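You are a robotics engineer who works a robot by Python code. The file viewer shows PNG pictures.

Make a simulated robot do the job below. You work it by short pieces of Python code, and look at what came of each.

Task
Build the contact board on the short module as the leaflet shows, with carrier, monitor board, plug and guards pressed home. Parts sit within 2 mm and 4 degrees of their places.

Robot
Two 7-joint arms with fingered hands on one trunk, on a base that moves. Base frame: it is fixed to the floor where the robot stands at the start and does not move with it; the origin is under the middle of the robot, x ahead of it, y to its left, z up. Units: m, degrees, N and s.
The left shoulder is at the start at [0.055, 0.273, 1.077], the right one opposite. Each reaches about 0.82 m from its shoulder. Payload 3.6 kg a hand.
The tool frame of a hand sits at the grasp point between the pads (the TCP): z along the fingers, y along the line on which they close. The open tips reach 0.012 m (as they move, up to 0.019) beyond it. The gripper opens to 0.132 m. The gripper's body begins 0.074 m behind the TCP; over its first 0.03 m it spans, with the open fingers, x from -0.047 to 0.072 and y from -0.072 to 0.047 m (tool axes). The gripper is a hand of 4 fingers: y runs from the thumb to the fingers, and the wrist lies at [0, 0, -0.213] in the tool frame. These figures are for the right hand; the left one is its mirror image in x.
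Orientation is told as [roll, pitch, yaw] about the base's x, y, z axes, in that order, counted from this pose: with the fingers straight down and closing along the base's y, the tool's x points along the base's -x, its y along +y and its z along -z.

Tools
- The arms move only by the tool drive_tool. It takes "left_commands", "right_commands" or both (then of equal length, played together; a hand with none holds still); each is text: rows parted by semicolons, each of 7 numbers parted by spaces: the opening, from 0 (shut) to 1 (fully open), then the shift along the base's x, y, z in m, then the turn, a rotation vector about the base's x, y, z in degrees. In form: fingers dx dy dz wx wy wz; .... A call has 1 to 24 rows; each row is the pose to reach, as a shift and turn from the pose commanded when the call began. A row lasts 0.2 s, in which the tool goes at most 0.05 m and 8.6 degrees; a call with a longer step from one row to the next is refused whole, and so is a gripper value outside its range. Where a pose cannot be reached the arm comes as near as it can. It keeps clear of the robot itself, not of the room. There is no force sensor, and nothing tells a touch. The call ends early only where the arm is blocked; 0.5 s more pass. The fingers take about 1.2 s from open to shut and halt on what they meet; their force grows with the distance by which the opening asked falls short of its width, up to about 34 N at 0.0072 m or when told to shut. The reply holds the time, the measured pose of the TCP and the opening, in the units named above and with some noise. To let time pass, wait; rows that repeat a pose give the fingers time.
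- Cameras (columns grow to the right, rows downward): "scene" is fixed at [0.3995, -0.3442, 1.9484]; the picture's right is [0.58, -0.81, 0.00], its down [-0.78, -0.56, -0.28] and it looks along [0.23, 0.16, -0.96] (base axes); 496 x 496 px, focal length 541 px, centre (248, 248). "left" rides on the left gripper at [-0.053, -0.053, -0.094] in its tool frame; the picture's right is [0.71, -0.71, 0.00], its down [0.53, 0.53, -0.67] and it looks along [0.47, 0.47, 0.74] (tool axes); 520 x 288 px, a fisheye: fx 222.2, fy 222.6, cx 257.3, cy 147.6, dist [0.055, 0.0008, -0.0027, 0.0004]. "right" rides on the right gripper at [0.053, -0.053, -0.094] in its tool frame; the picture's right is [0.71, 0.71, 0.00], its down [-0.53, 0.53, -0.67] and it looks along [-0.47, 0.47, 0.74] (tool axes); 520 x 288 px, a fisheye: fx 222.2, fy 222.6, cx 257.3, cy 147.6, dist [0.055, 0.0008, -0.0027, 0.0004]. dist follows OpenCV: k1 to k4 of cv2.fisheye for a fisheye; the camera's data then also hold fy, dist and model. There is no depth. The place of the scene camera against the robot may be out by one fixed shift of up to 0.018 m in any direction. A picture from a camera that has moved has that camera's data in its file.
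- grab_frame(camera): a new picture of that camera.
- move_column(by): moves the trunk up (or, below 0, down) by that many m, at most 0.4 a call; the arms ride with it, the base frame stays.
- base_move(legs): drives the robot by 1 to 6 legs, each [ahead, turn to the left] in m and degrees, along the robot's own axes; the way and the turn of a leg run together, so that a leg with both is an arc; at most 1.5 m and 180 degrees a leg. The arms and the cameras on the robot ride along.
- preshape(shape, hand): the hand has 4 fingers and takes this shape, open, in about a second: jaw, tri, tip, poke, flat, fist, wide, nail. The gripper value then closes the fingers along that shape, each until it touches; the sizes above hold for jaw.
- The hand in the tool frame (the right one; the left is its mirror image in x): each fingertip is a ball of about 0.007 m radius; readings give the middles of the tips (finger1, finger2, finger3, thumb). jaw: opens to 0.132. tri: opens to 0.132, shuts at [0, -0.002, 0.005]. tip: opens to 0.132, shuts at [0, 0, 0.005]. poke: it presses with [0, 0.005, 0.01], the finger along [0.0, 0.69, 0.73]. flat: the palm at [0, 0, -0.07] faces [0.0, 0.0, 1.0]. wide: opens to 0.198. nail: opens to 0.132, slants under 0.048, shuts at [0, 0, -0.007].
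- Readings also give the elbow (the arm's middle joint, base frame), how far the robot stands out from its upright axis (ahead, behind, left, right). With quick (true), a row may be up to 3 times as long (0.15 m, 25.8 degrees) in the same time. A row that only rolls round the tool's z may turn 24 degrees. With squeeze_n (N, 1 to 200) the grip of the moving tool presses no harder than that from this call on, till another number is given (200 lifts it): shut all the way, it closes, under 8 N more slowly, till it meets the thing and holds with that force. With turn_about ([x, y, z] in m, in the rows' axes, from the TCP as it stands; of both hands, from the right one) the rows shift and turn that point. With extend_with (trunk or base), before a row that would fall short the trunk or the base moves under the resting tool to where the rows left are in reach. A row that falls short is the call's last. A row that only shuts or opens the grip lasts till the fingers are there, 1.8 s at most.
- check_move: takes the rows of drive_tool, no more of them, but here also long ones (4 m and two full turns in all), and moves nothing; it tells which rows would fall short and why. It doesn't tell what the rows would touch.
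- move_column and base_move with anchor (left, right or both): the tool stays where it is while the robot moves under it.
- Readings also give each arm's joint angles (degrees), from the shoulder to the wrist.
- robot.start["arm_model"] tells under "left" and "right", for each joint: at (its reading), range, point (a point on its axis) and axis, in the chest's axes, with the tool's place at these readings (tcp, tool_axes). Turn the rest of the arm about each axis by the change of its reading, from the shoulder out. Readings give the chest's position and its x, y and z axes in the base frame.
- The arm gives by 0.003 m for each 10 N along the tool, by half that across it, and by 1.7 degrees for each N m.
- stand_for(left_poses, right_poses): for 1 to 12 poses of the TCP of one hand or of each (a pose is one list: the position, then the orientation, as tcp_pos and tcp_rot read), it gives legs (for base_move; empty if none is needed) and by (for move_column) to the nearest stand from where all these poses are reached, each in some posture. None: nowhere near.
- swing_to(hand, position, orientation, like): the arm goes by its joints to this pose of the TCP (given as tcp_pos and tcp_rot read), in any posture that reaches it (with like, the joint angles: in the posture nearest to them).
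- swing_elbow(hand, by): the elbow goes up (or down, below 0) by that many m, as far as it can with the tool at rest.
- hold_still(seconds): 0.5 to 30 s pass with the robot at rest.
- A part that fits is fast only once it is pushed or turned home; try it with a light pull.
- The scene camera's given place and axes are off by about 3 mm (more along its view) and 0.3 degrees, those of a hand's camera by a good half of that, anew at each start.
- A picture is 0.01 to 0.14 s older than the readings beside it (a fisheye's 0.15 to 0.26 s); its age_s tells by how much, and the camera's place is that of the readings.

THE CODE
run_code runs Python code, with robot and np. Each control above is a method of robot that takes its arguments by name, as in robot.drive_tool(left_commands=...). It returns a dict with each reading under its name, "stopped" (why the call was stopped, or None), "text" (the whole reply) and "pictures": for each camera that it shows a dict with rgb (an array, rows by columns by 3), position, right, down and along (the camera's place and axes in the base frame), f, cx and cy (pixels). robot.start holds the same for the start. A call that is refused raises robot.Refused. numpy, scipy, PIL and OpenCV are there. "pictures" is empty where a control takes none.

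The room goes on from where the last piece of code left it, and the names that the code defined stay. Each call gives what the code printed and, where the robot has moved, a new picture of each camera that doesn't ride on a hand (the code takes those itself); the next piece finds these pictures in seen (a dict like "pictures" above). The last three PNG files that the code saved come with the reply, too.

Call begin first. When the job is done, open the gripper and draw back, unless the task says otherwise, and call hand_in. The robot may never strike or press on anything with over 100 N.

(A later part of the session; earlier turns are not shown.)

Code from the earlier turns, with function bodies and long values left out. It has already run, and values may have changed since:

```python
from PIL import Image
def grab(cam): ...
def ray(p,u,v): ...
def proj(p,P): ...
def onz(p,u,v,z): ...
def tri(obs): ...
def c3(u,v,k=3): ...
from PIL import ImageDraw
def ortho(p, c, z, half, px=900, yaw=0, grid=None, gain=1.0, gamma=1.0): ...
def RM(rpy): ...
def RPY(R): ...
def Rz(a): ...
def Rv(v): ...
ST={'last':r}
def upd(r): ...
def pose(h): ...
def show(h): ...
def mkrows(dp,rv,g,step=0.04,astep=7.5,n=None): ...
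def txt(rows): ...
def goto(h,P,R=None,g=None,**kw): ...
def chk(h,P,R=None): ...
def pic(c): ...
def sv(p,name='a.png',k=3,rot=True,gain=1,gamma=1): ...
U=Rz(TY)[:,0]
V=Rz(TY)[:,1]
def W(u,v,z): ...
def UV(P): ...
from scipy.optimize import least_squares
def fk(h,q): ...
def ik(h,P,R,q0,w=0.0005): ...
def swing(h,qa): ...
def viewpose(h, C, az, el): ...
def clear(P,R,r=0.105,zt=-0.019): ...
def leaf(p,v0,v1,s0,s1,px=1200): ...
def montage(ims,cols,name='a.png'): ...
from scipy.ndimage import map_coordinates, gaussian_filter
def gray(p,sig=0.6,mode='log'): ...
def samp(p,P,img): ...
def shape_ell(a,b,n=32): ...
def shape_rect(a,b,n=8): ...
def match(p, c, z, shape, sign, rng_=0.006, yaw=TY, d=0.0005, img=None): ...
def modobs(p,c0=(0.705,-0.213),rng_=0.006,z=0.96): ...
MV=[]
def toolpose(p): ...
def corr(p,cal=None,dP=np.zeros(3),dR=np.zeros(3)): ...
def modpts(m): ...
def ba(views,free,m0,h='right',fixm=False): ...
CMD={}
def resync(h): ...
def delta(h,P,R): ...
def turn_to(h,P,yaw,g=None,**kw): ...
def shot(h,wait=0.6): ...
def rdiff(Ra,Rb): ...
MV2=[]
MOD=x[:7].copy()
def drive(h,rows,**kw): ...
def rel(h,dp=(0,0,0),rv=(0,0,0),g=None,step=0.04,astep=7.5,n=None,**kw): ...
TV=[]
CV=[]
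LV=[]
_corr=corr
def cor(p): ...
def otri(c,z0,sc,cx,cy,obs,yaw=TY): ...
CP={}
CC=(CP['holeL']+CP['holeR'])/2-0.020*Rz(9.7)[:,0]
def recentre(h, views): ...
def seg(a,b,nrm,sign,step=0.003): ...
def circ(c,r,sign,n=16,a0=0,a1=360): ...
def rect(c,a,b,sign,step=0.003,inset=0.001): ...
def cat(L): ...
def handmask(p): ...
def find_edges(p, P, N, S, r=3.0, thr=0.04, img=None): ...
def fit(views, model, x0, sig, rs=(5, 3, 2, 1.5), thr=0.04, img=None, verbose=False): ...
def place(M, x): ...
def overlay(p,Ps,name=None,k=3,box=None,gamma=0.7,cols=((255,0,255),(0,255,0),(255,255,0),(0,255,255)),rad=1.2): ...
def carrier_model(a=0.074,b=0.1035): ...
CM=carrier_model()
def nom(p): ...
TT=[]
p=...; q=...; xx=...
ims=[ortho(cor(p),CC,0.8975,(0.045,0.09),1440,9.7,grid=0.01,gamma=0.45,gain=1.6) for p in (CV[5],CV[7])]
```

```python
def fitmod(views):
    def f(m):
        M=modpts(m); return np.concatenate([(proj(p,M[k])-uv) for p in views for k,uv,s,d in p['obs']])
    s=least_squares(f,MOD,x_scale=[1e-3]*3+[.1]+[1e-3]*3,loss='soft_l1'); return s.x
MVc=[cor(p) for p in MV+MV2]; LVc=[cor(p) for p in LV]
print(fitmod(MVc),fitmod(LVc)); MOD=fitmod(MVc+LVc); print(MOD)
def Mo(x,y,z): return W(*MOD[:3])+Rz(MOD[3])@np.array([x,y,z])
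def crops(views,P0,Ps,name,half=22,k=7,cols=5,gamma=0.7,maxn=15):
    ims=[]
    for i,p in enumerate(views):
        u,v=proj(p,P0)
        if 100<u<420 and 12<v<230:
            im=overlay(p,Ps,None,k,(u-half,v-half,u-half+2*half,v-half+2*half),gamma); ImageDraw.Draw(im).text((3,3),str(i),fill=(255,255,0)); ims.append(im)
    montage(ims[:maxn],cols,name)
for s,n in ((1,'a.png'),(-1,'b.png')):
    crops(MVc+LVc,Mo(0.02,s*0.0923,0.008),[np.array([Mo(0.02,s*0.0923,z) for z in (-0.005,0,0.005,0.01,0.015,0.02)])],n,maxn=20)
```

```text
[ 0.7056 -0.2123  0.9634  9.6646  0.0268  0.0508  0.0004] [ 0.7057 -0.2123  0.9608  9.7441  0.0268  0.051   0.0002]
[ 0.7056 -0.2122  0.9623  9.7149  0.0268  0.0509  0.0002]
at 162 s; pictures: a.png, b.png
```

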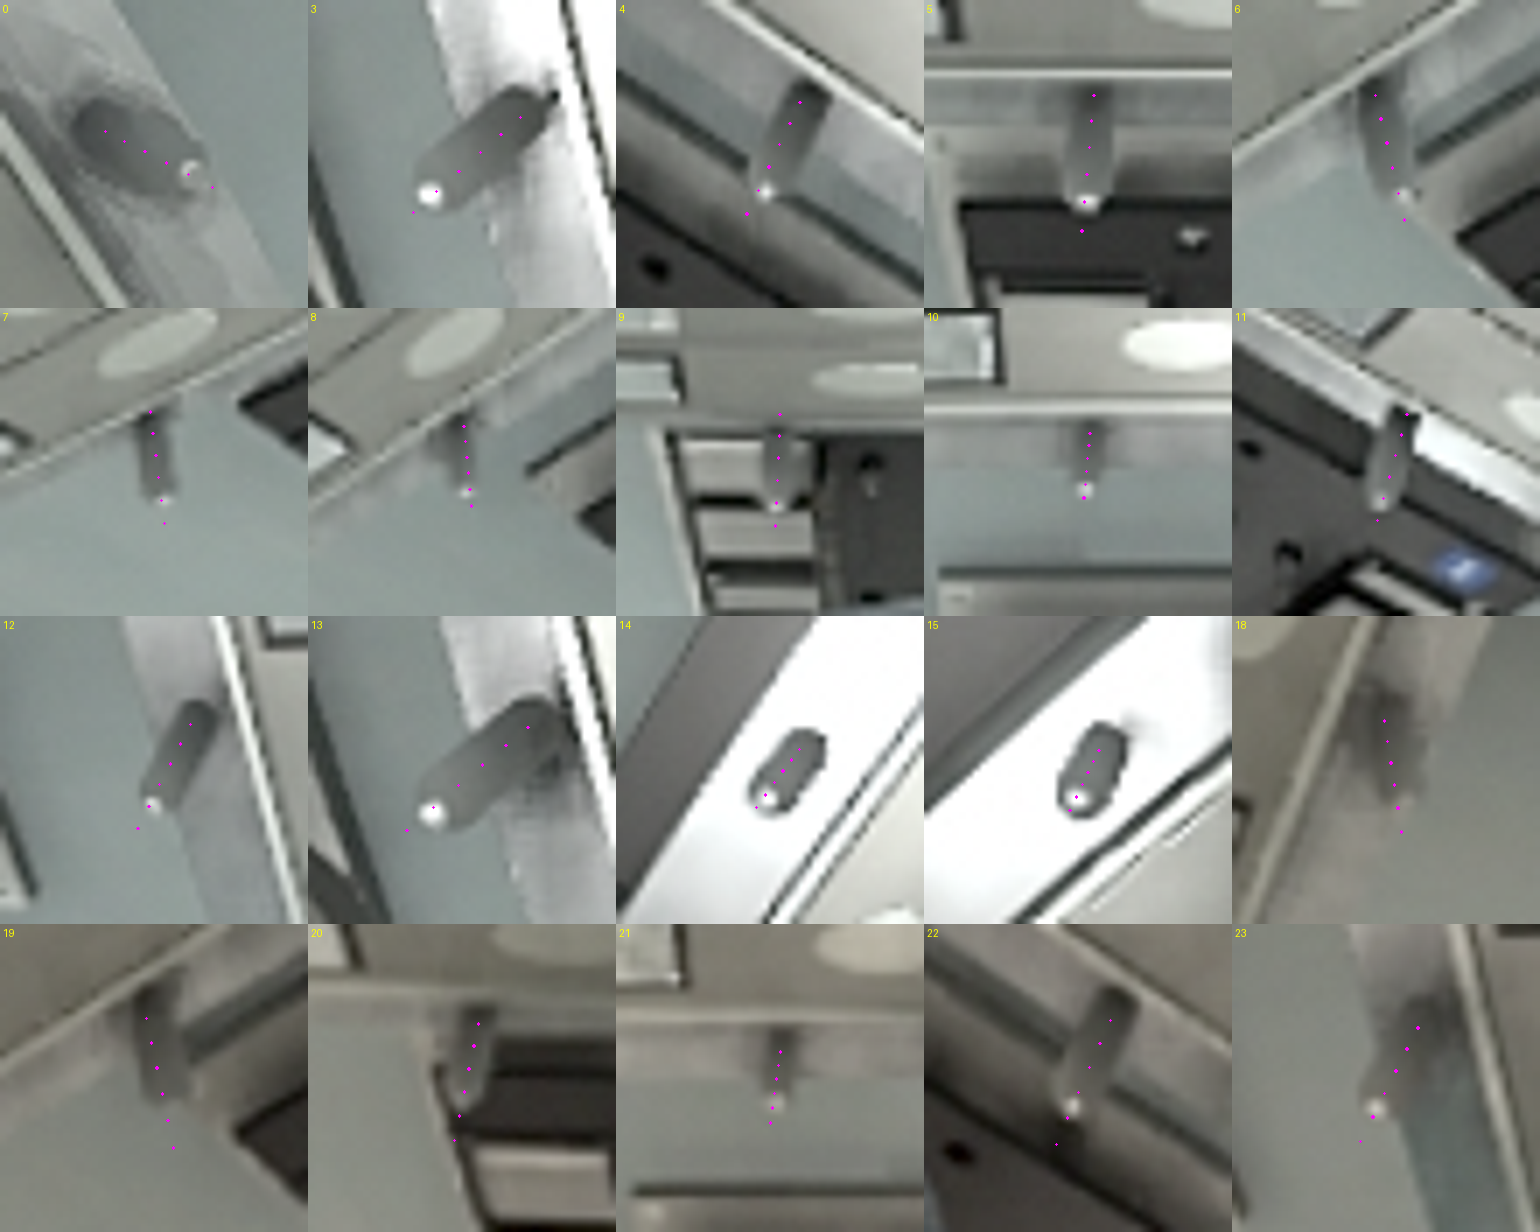

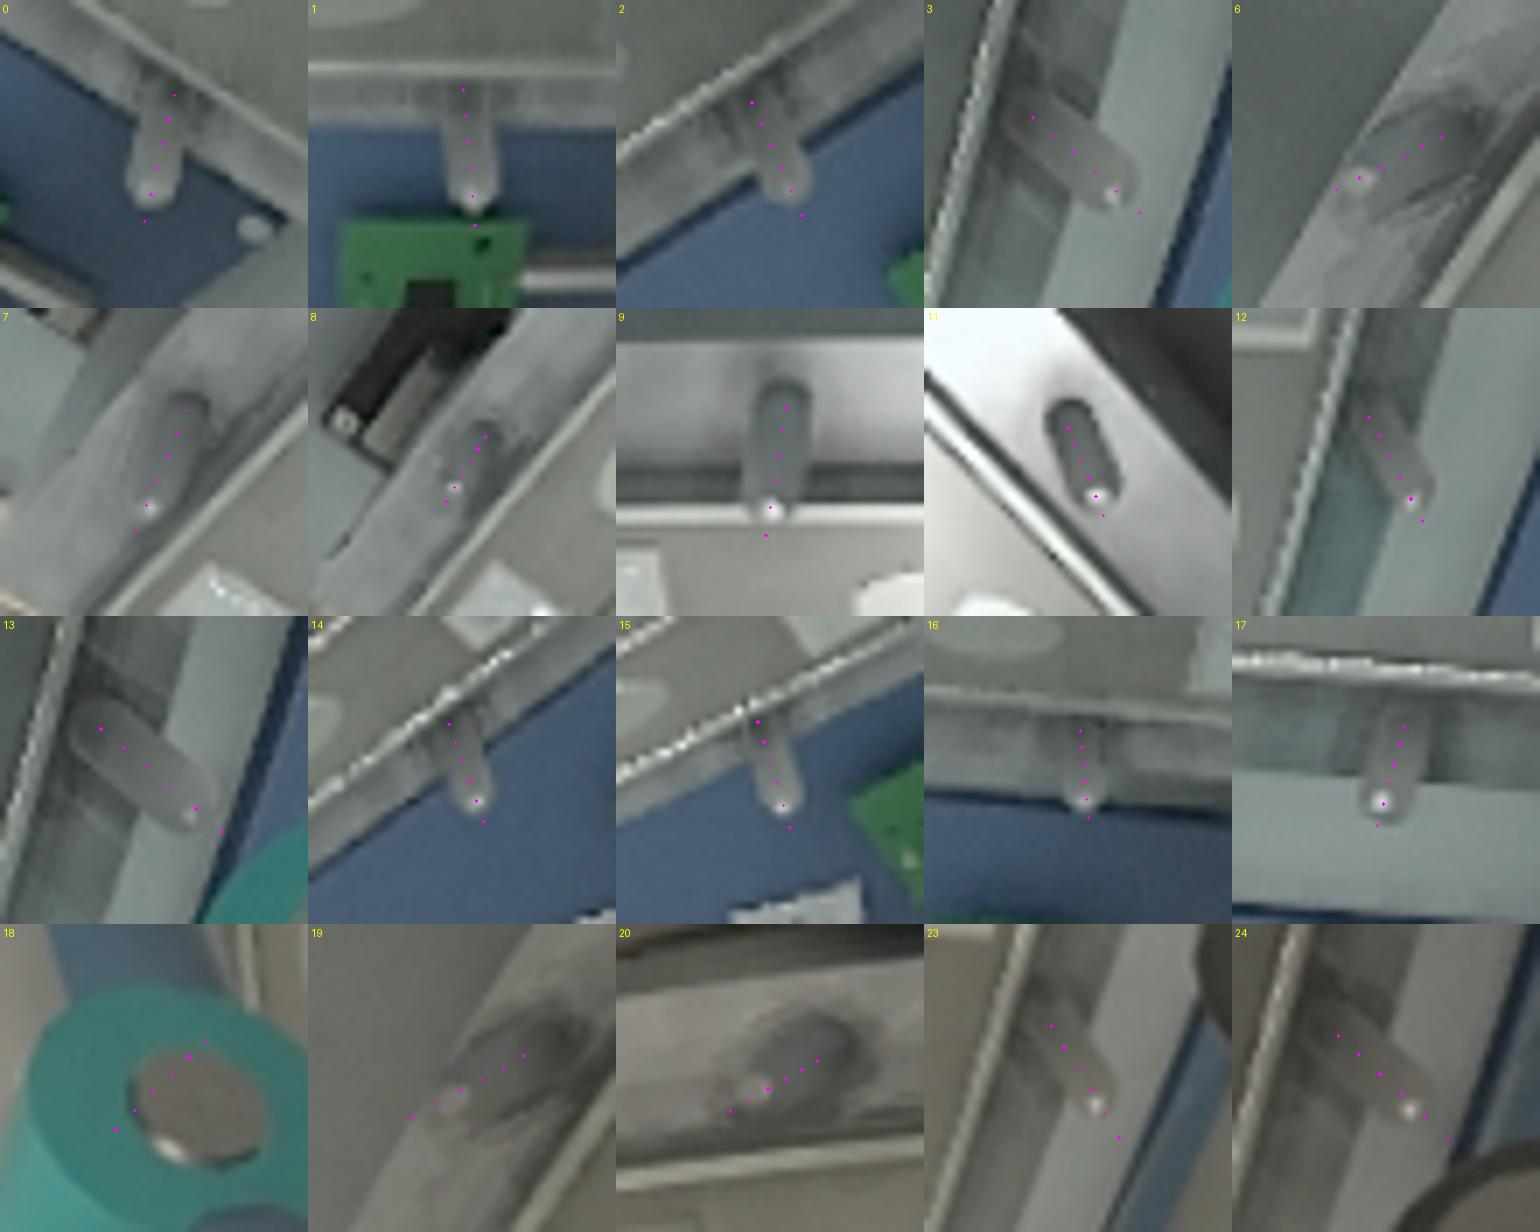

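```python
def carfit(p,x0,sig=(.003,.003,.003,1),M=None):
    M=M or CM
    xx,inf=fit([p],lambda x,i:place(M,x),x0,sig); return xx,inf
goto('left',W(0.6990,0.0970,0.915),[0,0,54.8],g=0.76); upd(robot.hold_still(seconds=0.6))
goto('left',W(0.6990,0.0970,0.8997),step=0.008)
p=shot('left'); q=nom(p); xx,inf=carfit(q,[0.699,0.097,0.8845,9.8]); print(xx,inf['n'],inf['inl'],inf['sd']); print(UV(CMD['left'][0]),p['tips'])
overlay(q,[place(CM,xx)[0]],'a.png')
```

```text
[0.6986 0.0976 0.8844 9.695 ] 58 56 [0.     0.     0.     0.0302]
[0.699  0.097  0.8997] [[-0.0566 -0.0006  0.0052]
 [ 0.0005  0.0566  0.0051]
 [ 0.0567  0.0001  0.005 ]
 [ 0.     -0.0566  0.0058]]
at 164 s; pictures: scene, a.png
```

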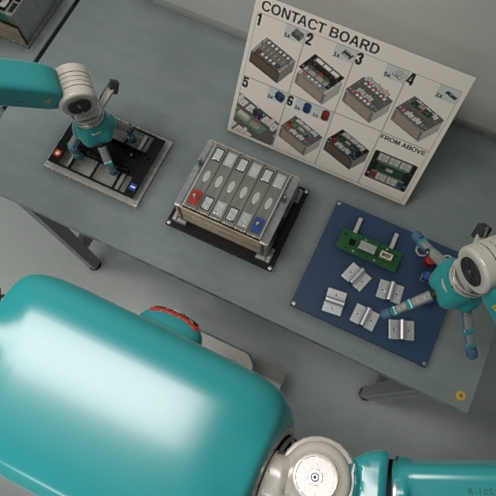

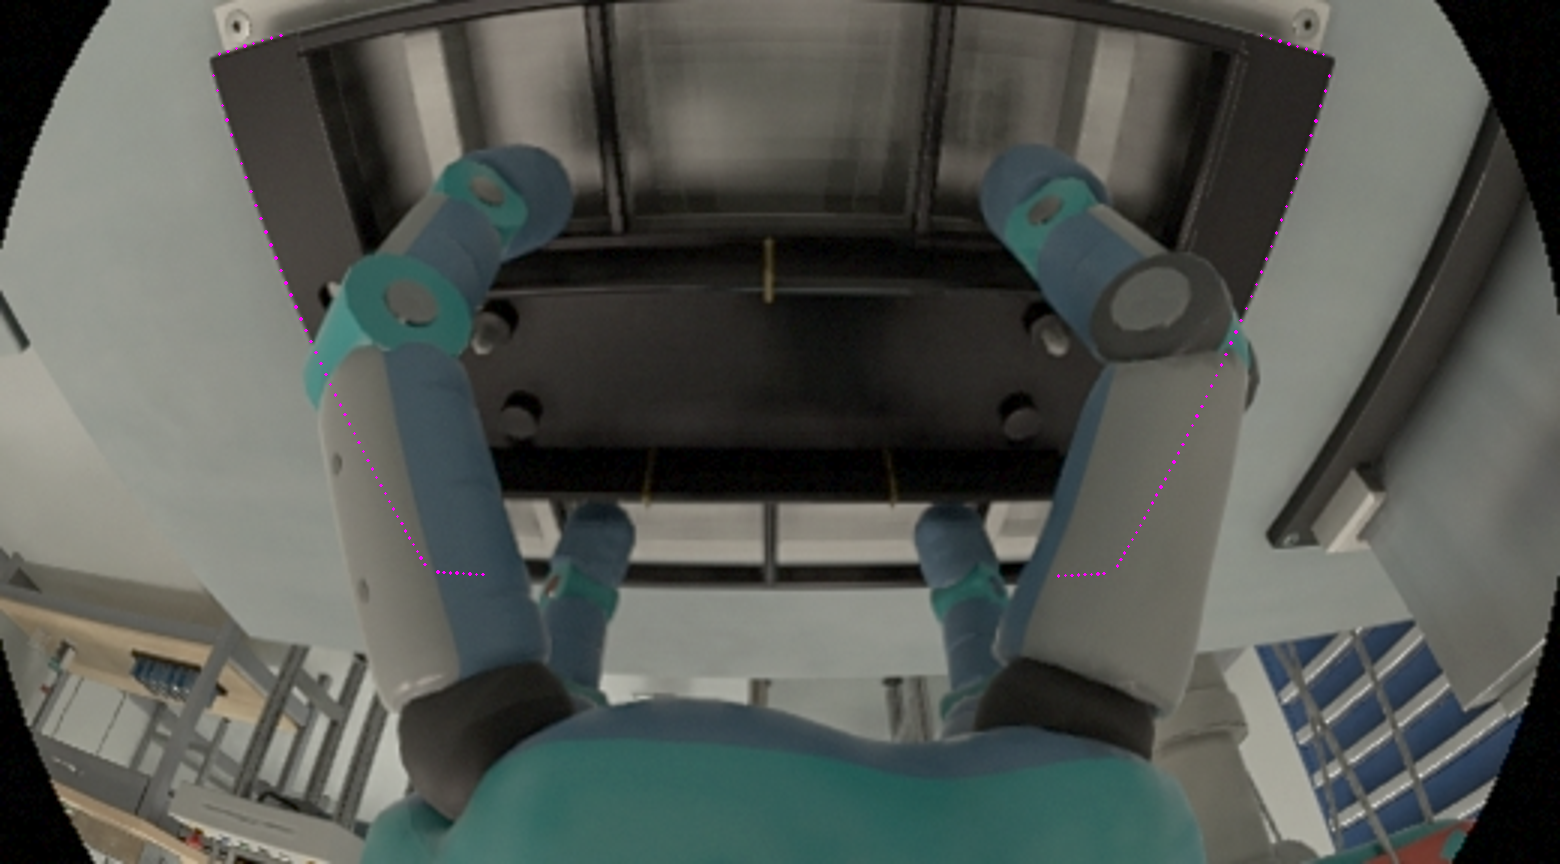

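```python
def grip(h,g,n=1,**kw): return drive(h,[[g,0,0,0,0,0,0]]*n,**kw)
grip('left',0.66,2); grip('left',0.5,4,squeeze_n=15)
p=shot('left'); q=nom(p); xx,inf=carfit(q,[0.699,0.097,0.8845,9.8]); print(xx,inf['n'],inf['inl']); show('left'); print(p['tips'])
overlay(q,[place(CM,xx)[0]],'a.png')
```

```text
[0.6992 0.0979 0.8845 9.7642] 69 65
left t 167.9 pos [0.6696, 0.2199, 0.8996] rot [0.1, 0.1, 54.9] w 0.0752 q [98.7, 70.6, -119.3, 105.6, -78.7, 53.7, 0.1]
[[-0.0444 -0.0002  0.0053]
 [-0.0002  0.0447  0.0045]
 [ 0.0447 -0.0004  0.0056]
 [ 0.     -0.0439  0.0048]]
at 168 s; pictures: scene, a.png
```

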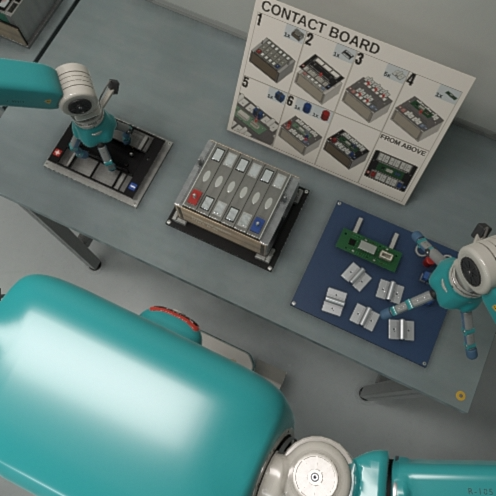

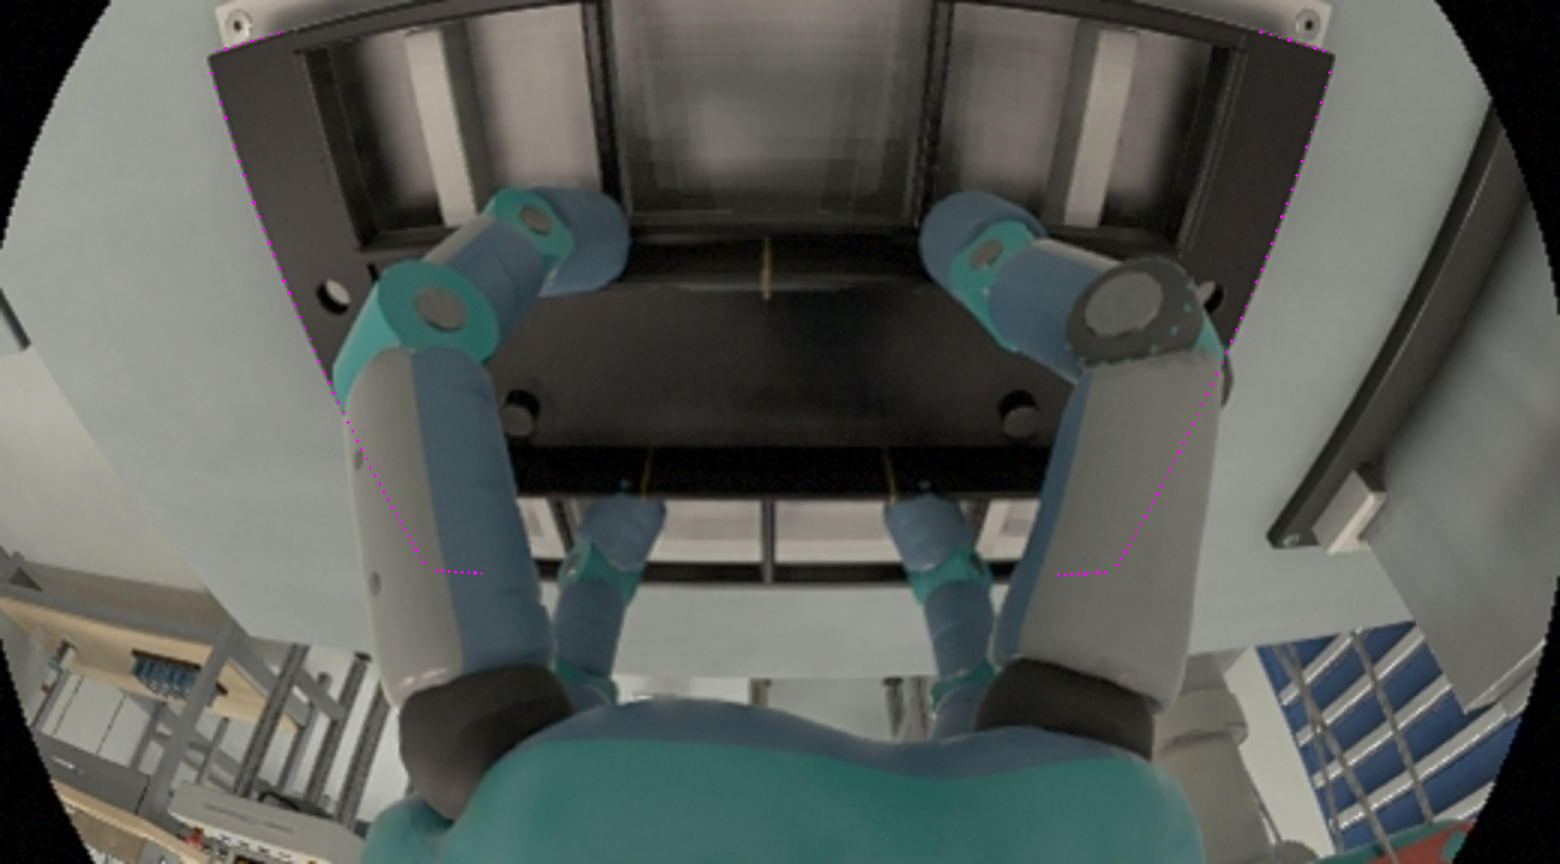

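```python
rel('left',(0,0,0.015),step=0.003)
p=shot('left',1.0); q=nom(p); xx,inf=carfit(q,[0.699,0.0979,0.8995,9.8,0,0],(.003,.003,.003,1,2,2)); print(xx,inf['n'],inf['inl'],inf['sd']); show('left'); print(p['tips'])
overlay(q,[place(CM,xx)[0]],'a.png')
```

```text
[ 0.6993  0.097   0.8997  9.7638  0.4653 -0.023 ] 67 65 [0.     0.0023 0.0001 0.0554 1.3498 0.1219]
left t 170.2 pos [0.6693, 0.2198, 0.9151] rot [0.0, 0.2, 54.8] w 0.075 q [100.2, 71.9, -118.6, 106.4, -77.7, 55.5, -0.4]
[[-0.0444 -0.0002  0.0053]
 [-0.0002  0.0447  0.0045]
 [ 0.0447 -0.0004  0.0056]
 [ 0.     -0.0439  0.0048]]
at 170 s; pictures: scene, a.png
```

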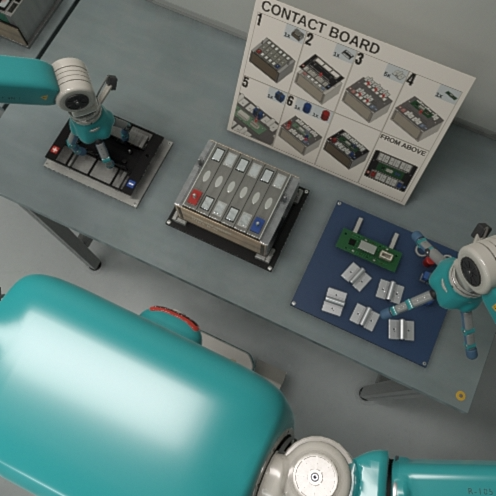

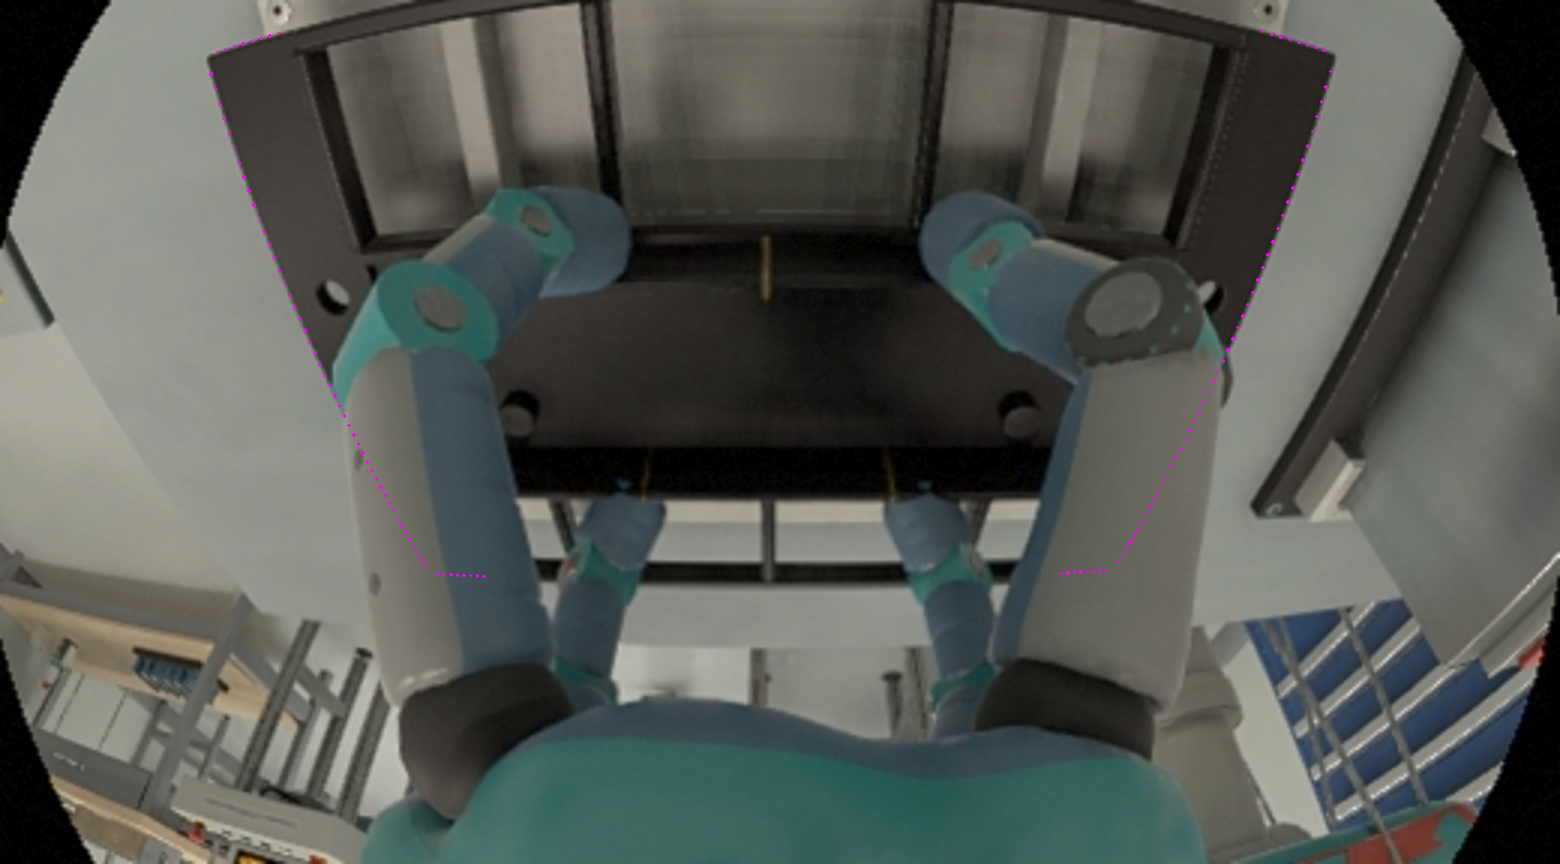

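```python
rel('left',(0,0,0.105),step=0.015)
Pg=Mo(0,0,0); Pg[2]=1.0197
chk('left',Pg)
goto('left',Pg+W(-0.0003,-0.0008,0),step=0.02)
p=shot('left',0.8); q=nom(p); xx,inf=carfit(q,[0.7056,-0.2122,1.0045,9.8],(.003,.003,.003,1)); print(xx,inf['n'],inf['inl']); show('left')
print(UV(cor(p)['P']-p['cP'])*1000,UV(rdiff(cor(p)['Rt'],p['cR'])))
overlay(q,[place(CM,xx)[0]],'a.png')
```

```text
every row is in reach
left fingertips at the last pose, as now bent (base frame): [[0.757, -0.047, 1.014], [0.695, -0.057, 1.014], [0.706, -0.119, 1.014], [0.768, -0.108, 1.014]]
[ 0.7055 -0.2121  1.0047  9.7646] 70 68
left t 176.6 pos [0.7323, -0.0825, 1.0187] rot [0.1, 0.1, 54.8] w 0.0746 q [114.5, 31.7, -103.2, 89.5, -61.3, 67.5, 24.9]
[ 0.1925  1.1108 -0.628 ] [0.0452 0.0966 0.0141]
at 177 s; pictures: scene, a.png
```

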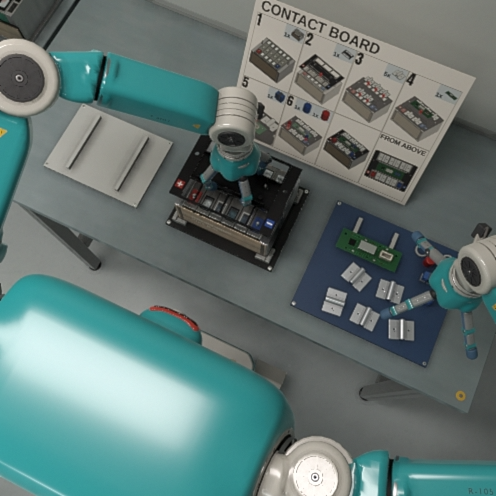

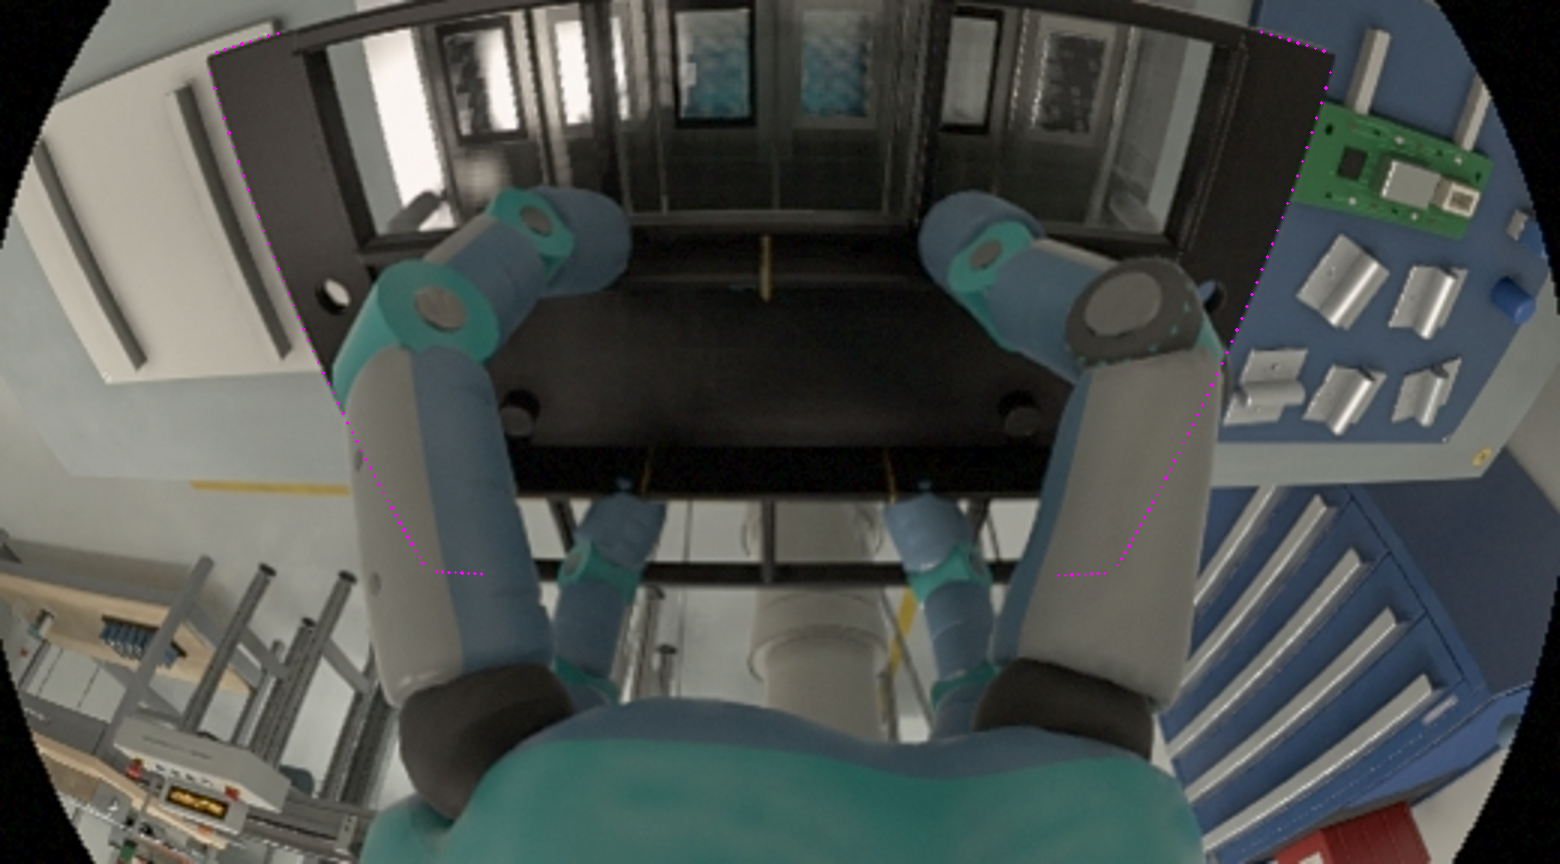

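```python
rel('left',(0,0,-0.020),step=0.005)
recentre('right',TV)
P,R=viewpose('right',W(0.725,-0.50,1.07),99.7,35); print(UV(P),RPY(R),clear(P,R)); 
turn_to('right',W(0.70,-0.55,1.05),54.7)
goto('right',P,R)
pr=shot('right'); pl=shot('left',0)
qr=cor(pr); ql=cor(pl)
DW=np.array([Mo(0.02,s*0.0923,0.0145) for s in (1,-1)])
overlay(qr,[DW],'a.png'); overlay(ql,[modpts(MOD)+[0,0,-0.0015]],'b.png'); show('right')
```

```text
recentre [0.4021 0.668  0.6973] [ 0.0122  0.0812 -0.1813]
[ 0.726  -0.4058  0.9953] [ 9.2717 -9.1526 53.9563] leaflet 0.092 zmin 0.990
right t 183.2 pos [0.7871, -0.2681, 0.9958] rot [9.4, -9.0, 54.4] w 0.1954 q [90.4, 55.2, -83.5, 99.8, -74.8, 69.7, 105.0]
at 183 s; pictures: scene, a.png, b.png
```

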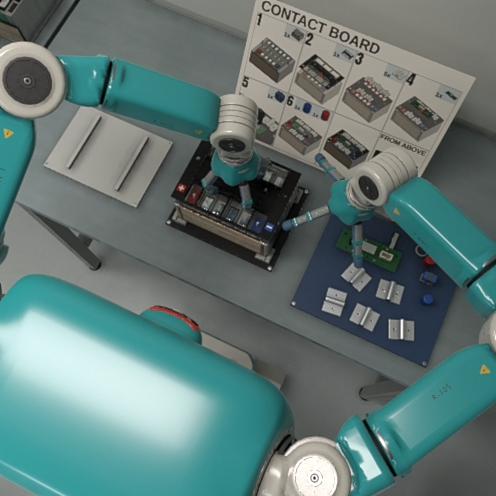

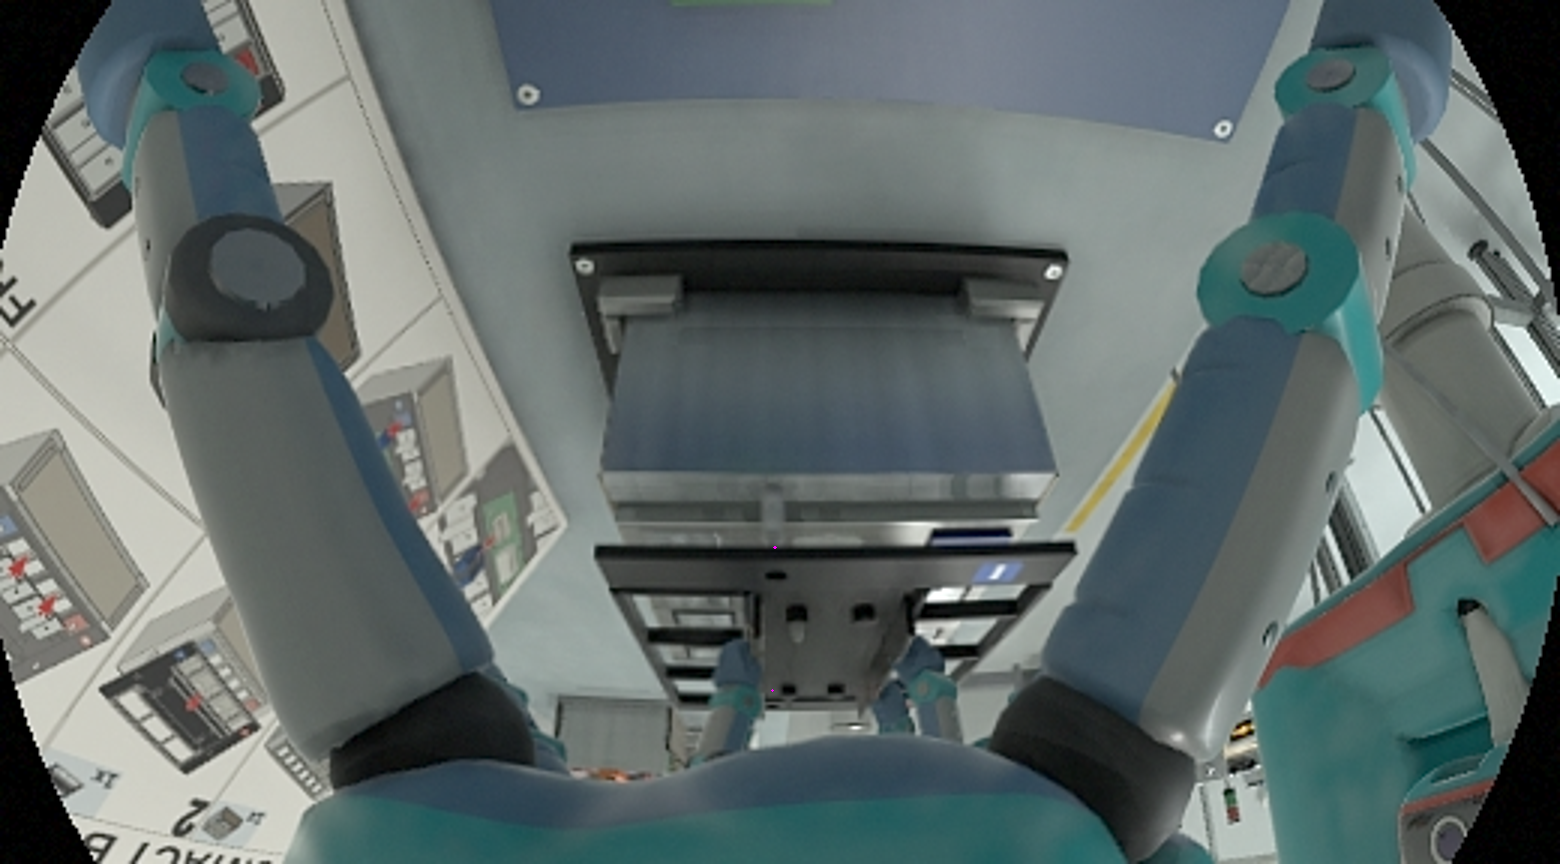

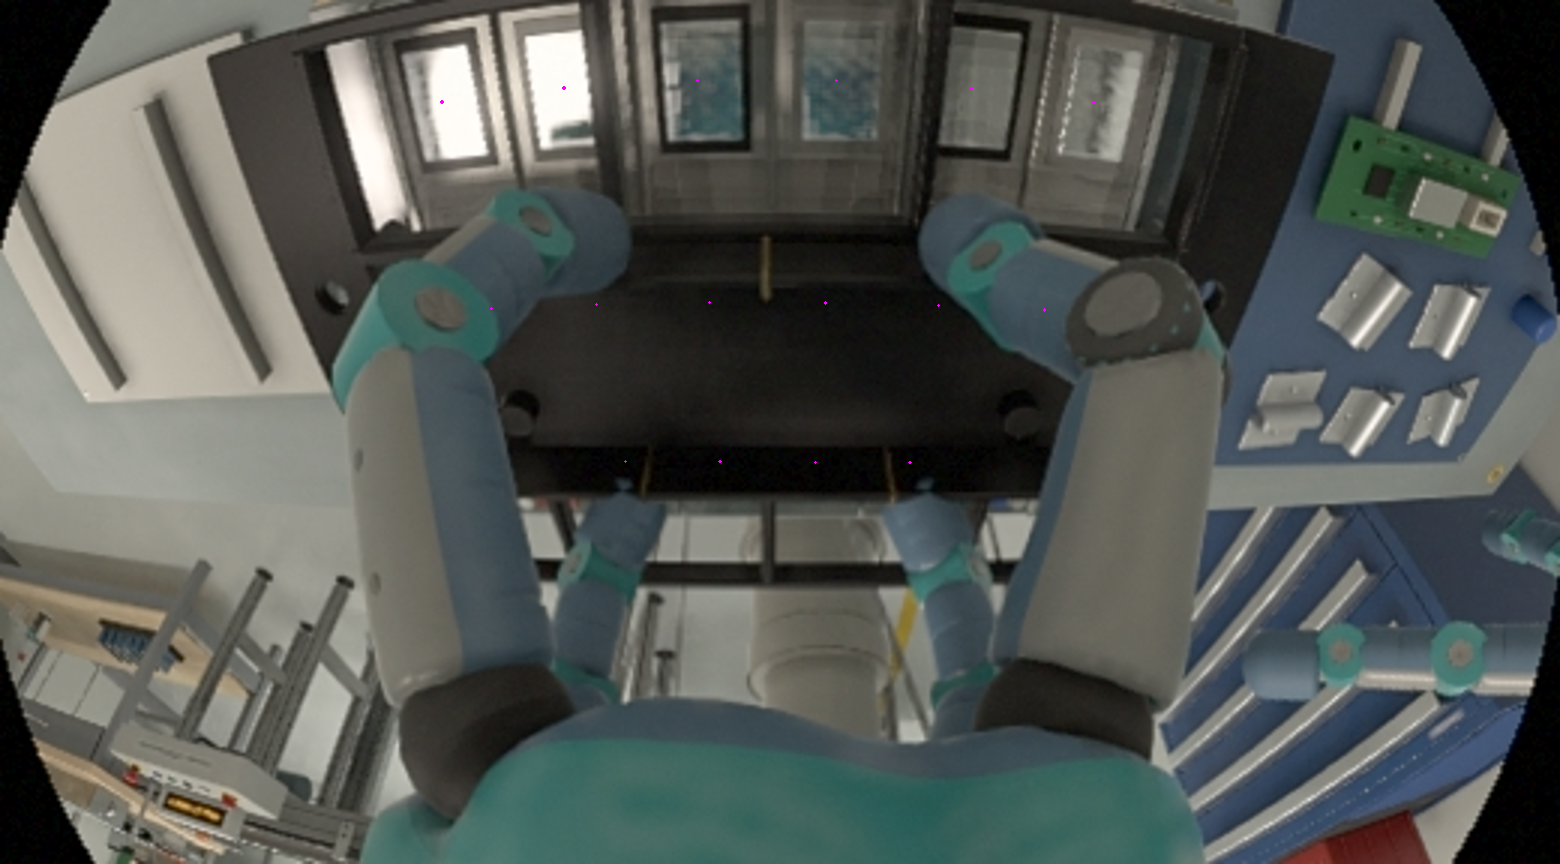

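```python
MM=cat([rect((0.0509,(2.5-i)*0.0268,0.0002),0.0147,0.0095,-1,0.002) for i in (0,2,4)]+[rect((0.0509,(2.5-i)*0.0268,0.0002),0.0147,0.0095,1,0.002) for i in (3,5)])
def relcheck(p,zc):
    q=nom(p)
    xc,i1=carfit(q,[0.7056,-0.2122,zc,9.8],(.003,.003,.003,1))
    xm,i2=fit([q],lambda x,i:place(MM,x),[0.7056,-0.2135,0.9608,9.72],(.002,.002,.001,.3),rs=(3,2,1.5))
    print('carrier',xc,i1['inl'],'module',xm,i2['n'],i2['inl'],'module-carrier mm',(xm-xc)[:3]*1000,'deg',(xm-xc)[3])
    return q,xc,xm
q,xc,xm=relcheck(pl,0.9847)
overlay(q,[place(MM,xm)[0],place(CM,xc)[0]],'a.png',k=4,box=(60,0,460,130))
```

```text
carrier [ 0.7055 -0.2121  0.9846  9.8777] 65 module [ 0.7057 -0.2129  0.9611  9.9379] 139 130 module-carrier mm [  0.1952  -0.761  -23.4643] deg 0.06023816698238349
at 183 s; pictures: a.png
```

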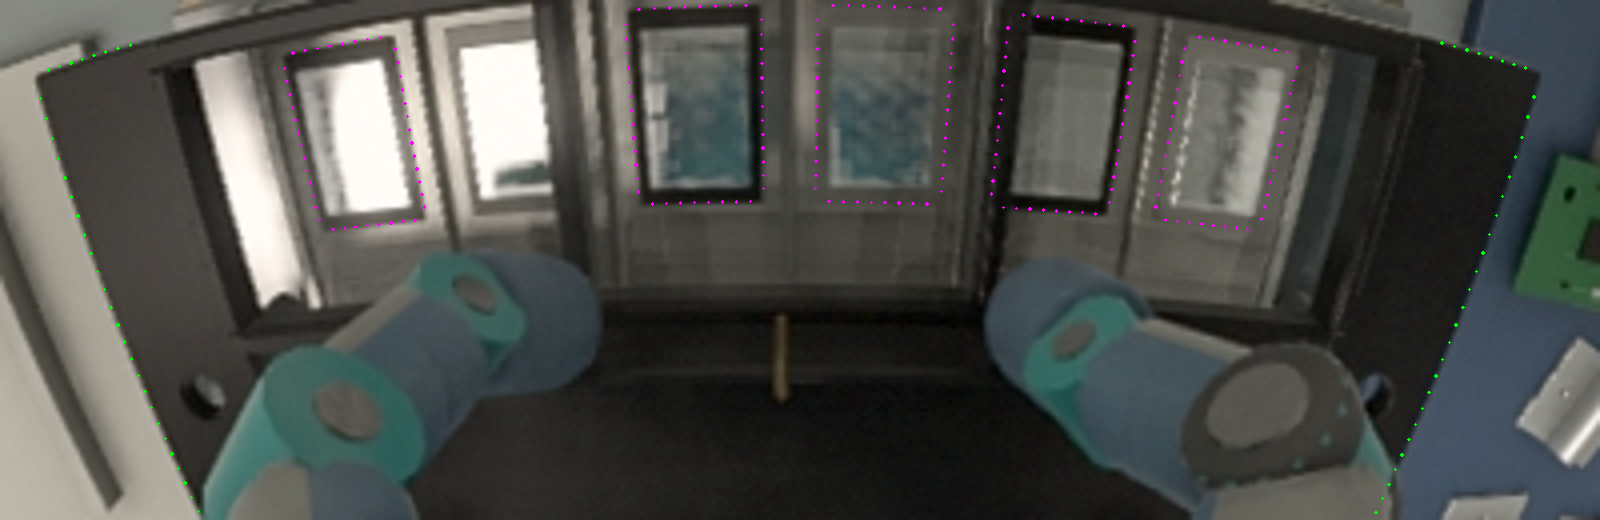

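```python
rel('left',W(0.0001,-0.0007,-0.003),step=0.002)
zc=0.9817
for dz in (0,0.004,0.004,0.003):
    if dz: rel('left',(0,0,-dz),step=0.001); zc-=dz
    pl=shot('left'); q,xc,xm=relcheck(pl,zc); print('   cmd z %.4f read z %.4f'%(CMD['left'][0][2],cor(pl)['P'][2]),ST['last']['left_grip_width'])
    if xc[2]-zc>0.0012 or xm[2]<0.9598: break
pr=shot('right',0); sv(pr,'a.png',gamma=0.7); overlay(q,[place(MM,xm)[0],place(CM,xc)[0]],'b.png')
```

```text
carrier [ 0.7056 -0.2128  0.9817  9.7789] 68 module [ 0.7061 -0.2134  0.9614  9.8134] 165 140 module-carrier mm [  0.5221  -0.563  -20.29  ] deg 0.03455243851546008
   cmd z 0.9967 read z 0.9973 0.0745
carrier [ 0.7056 -0.2127  0.9777  9.7439] 66 module [ 0.7053 -0.213   0.9606  9.8243] 173 148 module-carrier mm [ -0.2725  -0.2235 -17.0328] deg 0.0804542955280656
   cmd z 0.9927 read z 0.9936 0.0745
carrier [ 0.7056 -0.2127  0.9736  9.8856] 67 module [ 0.7055 -0.2131  0.9611  9.9409] 165 160 module-carrier mm [ -0.0469  -0.4078 -12.5332] deg 0.05523144192050822
   cmd z 0.9887 read z 0.9894 0.0745
carrier [ 0.7056 -0.2128  0.9707  9.7675] 67 module [ 0.7056 -0.2132  0.961   9.8742] 193 171 module-carrier mm [-0.025  -0.3888 -9.692 ] deg 0.10670117676878732
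   cmd z 0.9857 read z 0.9857 0.0746
at 191 s; pictures: scene, a.png, b.png
```

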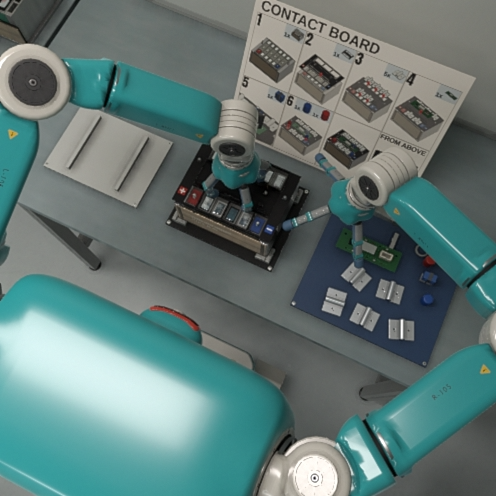

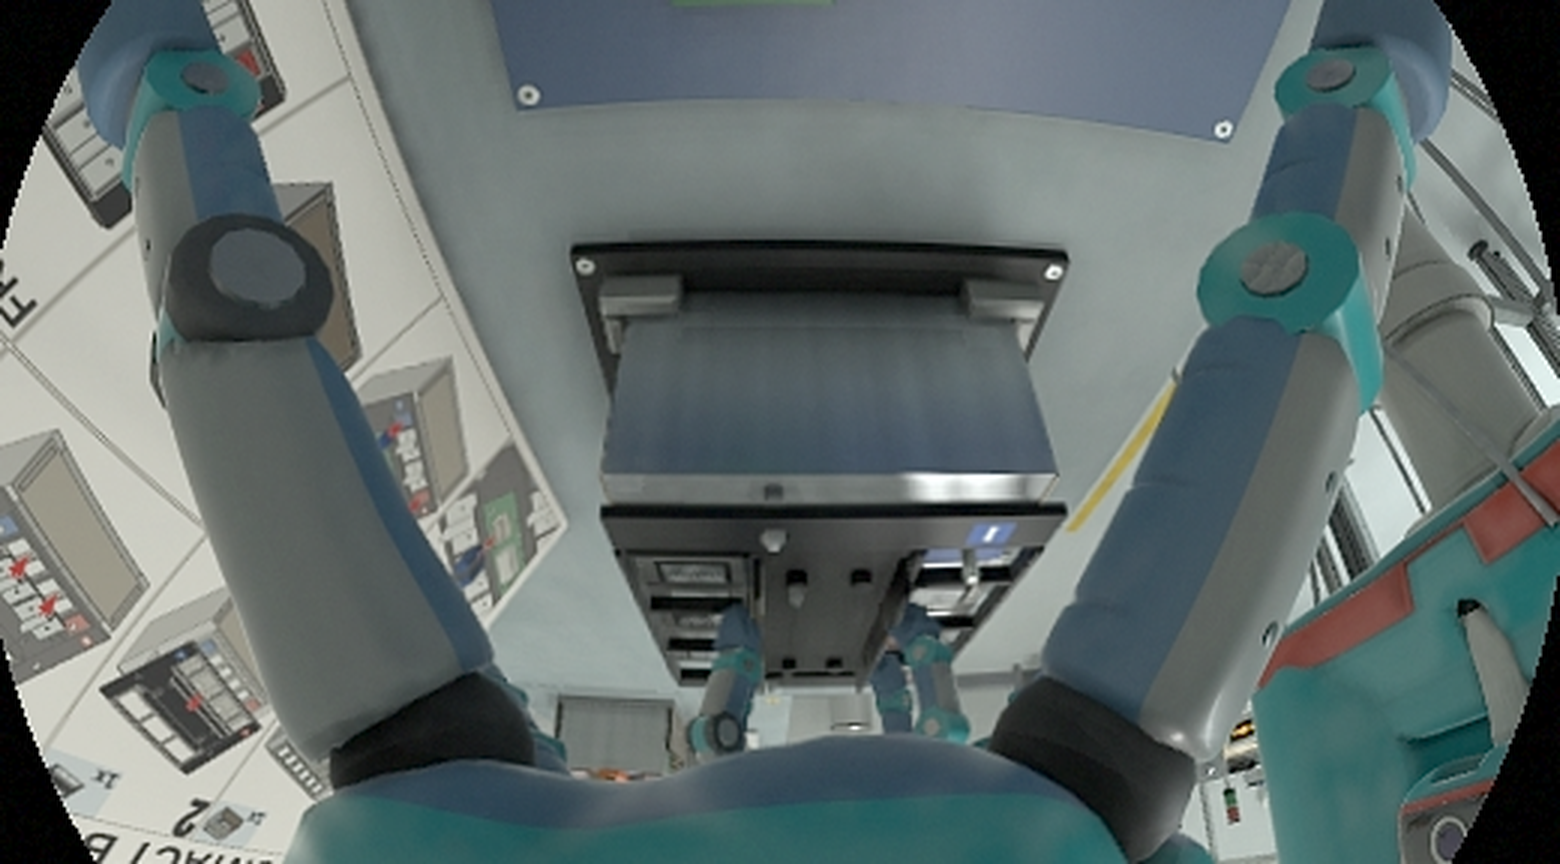

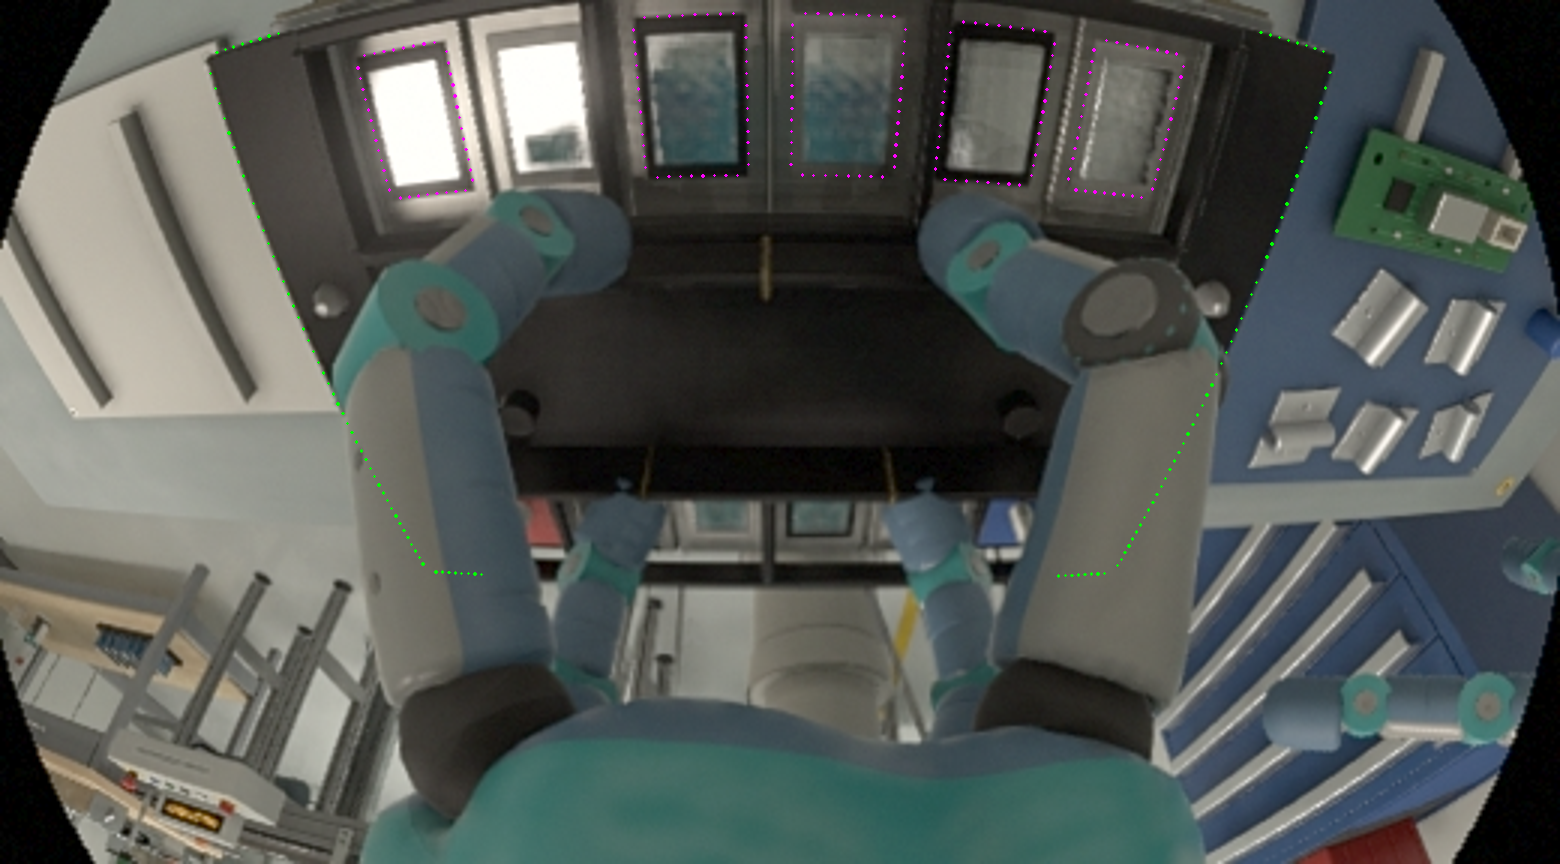

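```python
hist=[]
for i in range(6):
    rel('left',(0,0,-0.0015),step=0.001); zc-=0.0015
    pl=shot('left'); q,xc,xm=relcheck(pl,zc+0.0005); print('   cmd z %.4f read z %.4f'%(CMD['left'][0][2],cor(pl)['P'][2]),ST['last']['left_grip_width'],pl['tips'][:,2].mean())
    if (xc[2]-xm[2])-(zc-0.961)>0.002: break
pr=shot('right',0); overlay(pr,[],'a.png',k=6,box=(170,120,390,250)); overlay(q,[place(MM,xm)[0],place(CM,xc)[0]],'b.png')
```

```text
carrier [ 0.7055 -0.213   0.9694  9.7387] 67 module [ 0.7055 -0.2133  0.961   9.7809] 198 174 module-carrier mm [-0.0373 -0.231  -8.4113] deg 0.04228641584407278
   cmd z 0.9842 read z 0.9843 0.0742 0.0051
carrier [ 0.7055 -0.2131  0.9678  9.7658] 68 module [ 0.7055 -0.2133  0.9608  9.7956] 208 190 module-carrier mm [-0.0158 -0.2199 -6.9998] deg 0.029882992538713182
   cmd z 0.9827 read z 0.9833 0.0741 0.0051
carrier [ 0.7055 -0.2126  0.9664  9.8264] 68 module [ 0.7055 -0.2131  0.9607  9.8318] 208 191 module-carrier mm [ 0.0219 -0.4993 -5.6866] deg 0.005481048667201449
   cmd z 0.9812 read z 0.9810 0.074 0.0051
carrier [ 0.7055 -0.2126  0.965   9.8202] 69 module [ 0.7055 -0.2131  0.9593  9.8274] 207 192 module-carrier mm [ 0.0082 -0.5107 -5.6919] deg 0.007152455628448351
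   cmd z 0.9797 read z 0.9809 0.0741 0.0051
carrier [ 0.7055 -0.2127  0.9636  9.795 ] 68 module [ 0.7054 -0.2137  0.9598  9.8   ] 150 106 module-carrier mm [-0.1366 -0.9996 -3.8266] deg 0.004983451487060364
   cmd z 0.9782 read z 0.9821 0.0741 0.0051
carrier [ 0.7055 -0.2127  0.9622  9.796 ] 68 module [ 0.7054 -0.2138  0.9584  9.7974] 151 110 module-carrier mm [-0.1437 -1.0467 -3.8574] deg 0.0014059083064079658
   cmd z 0.9767 read z 0.9819 0.0741 0.0051
at 200 s; pictures: scene, a.png, b.png
```

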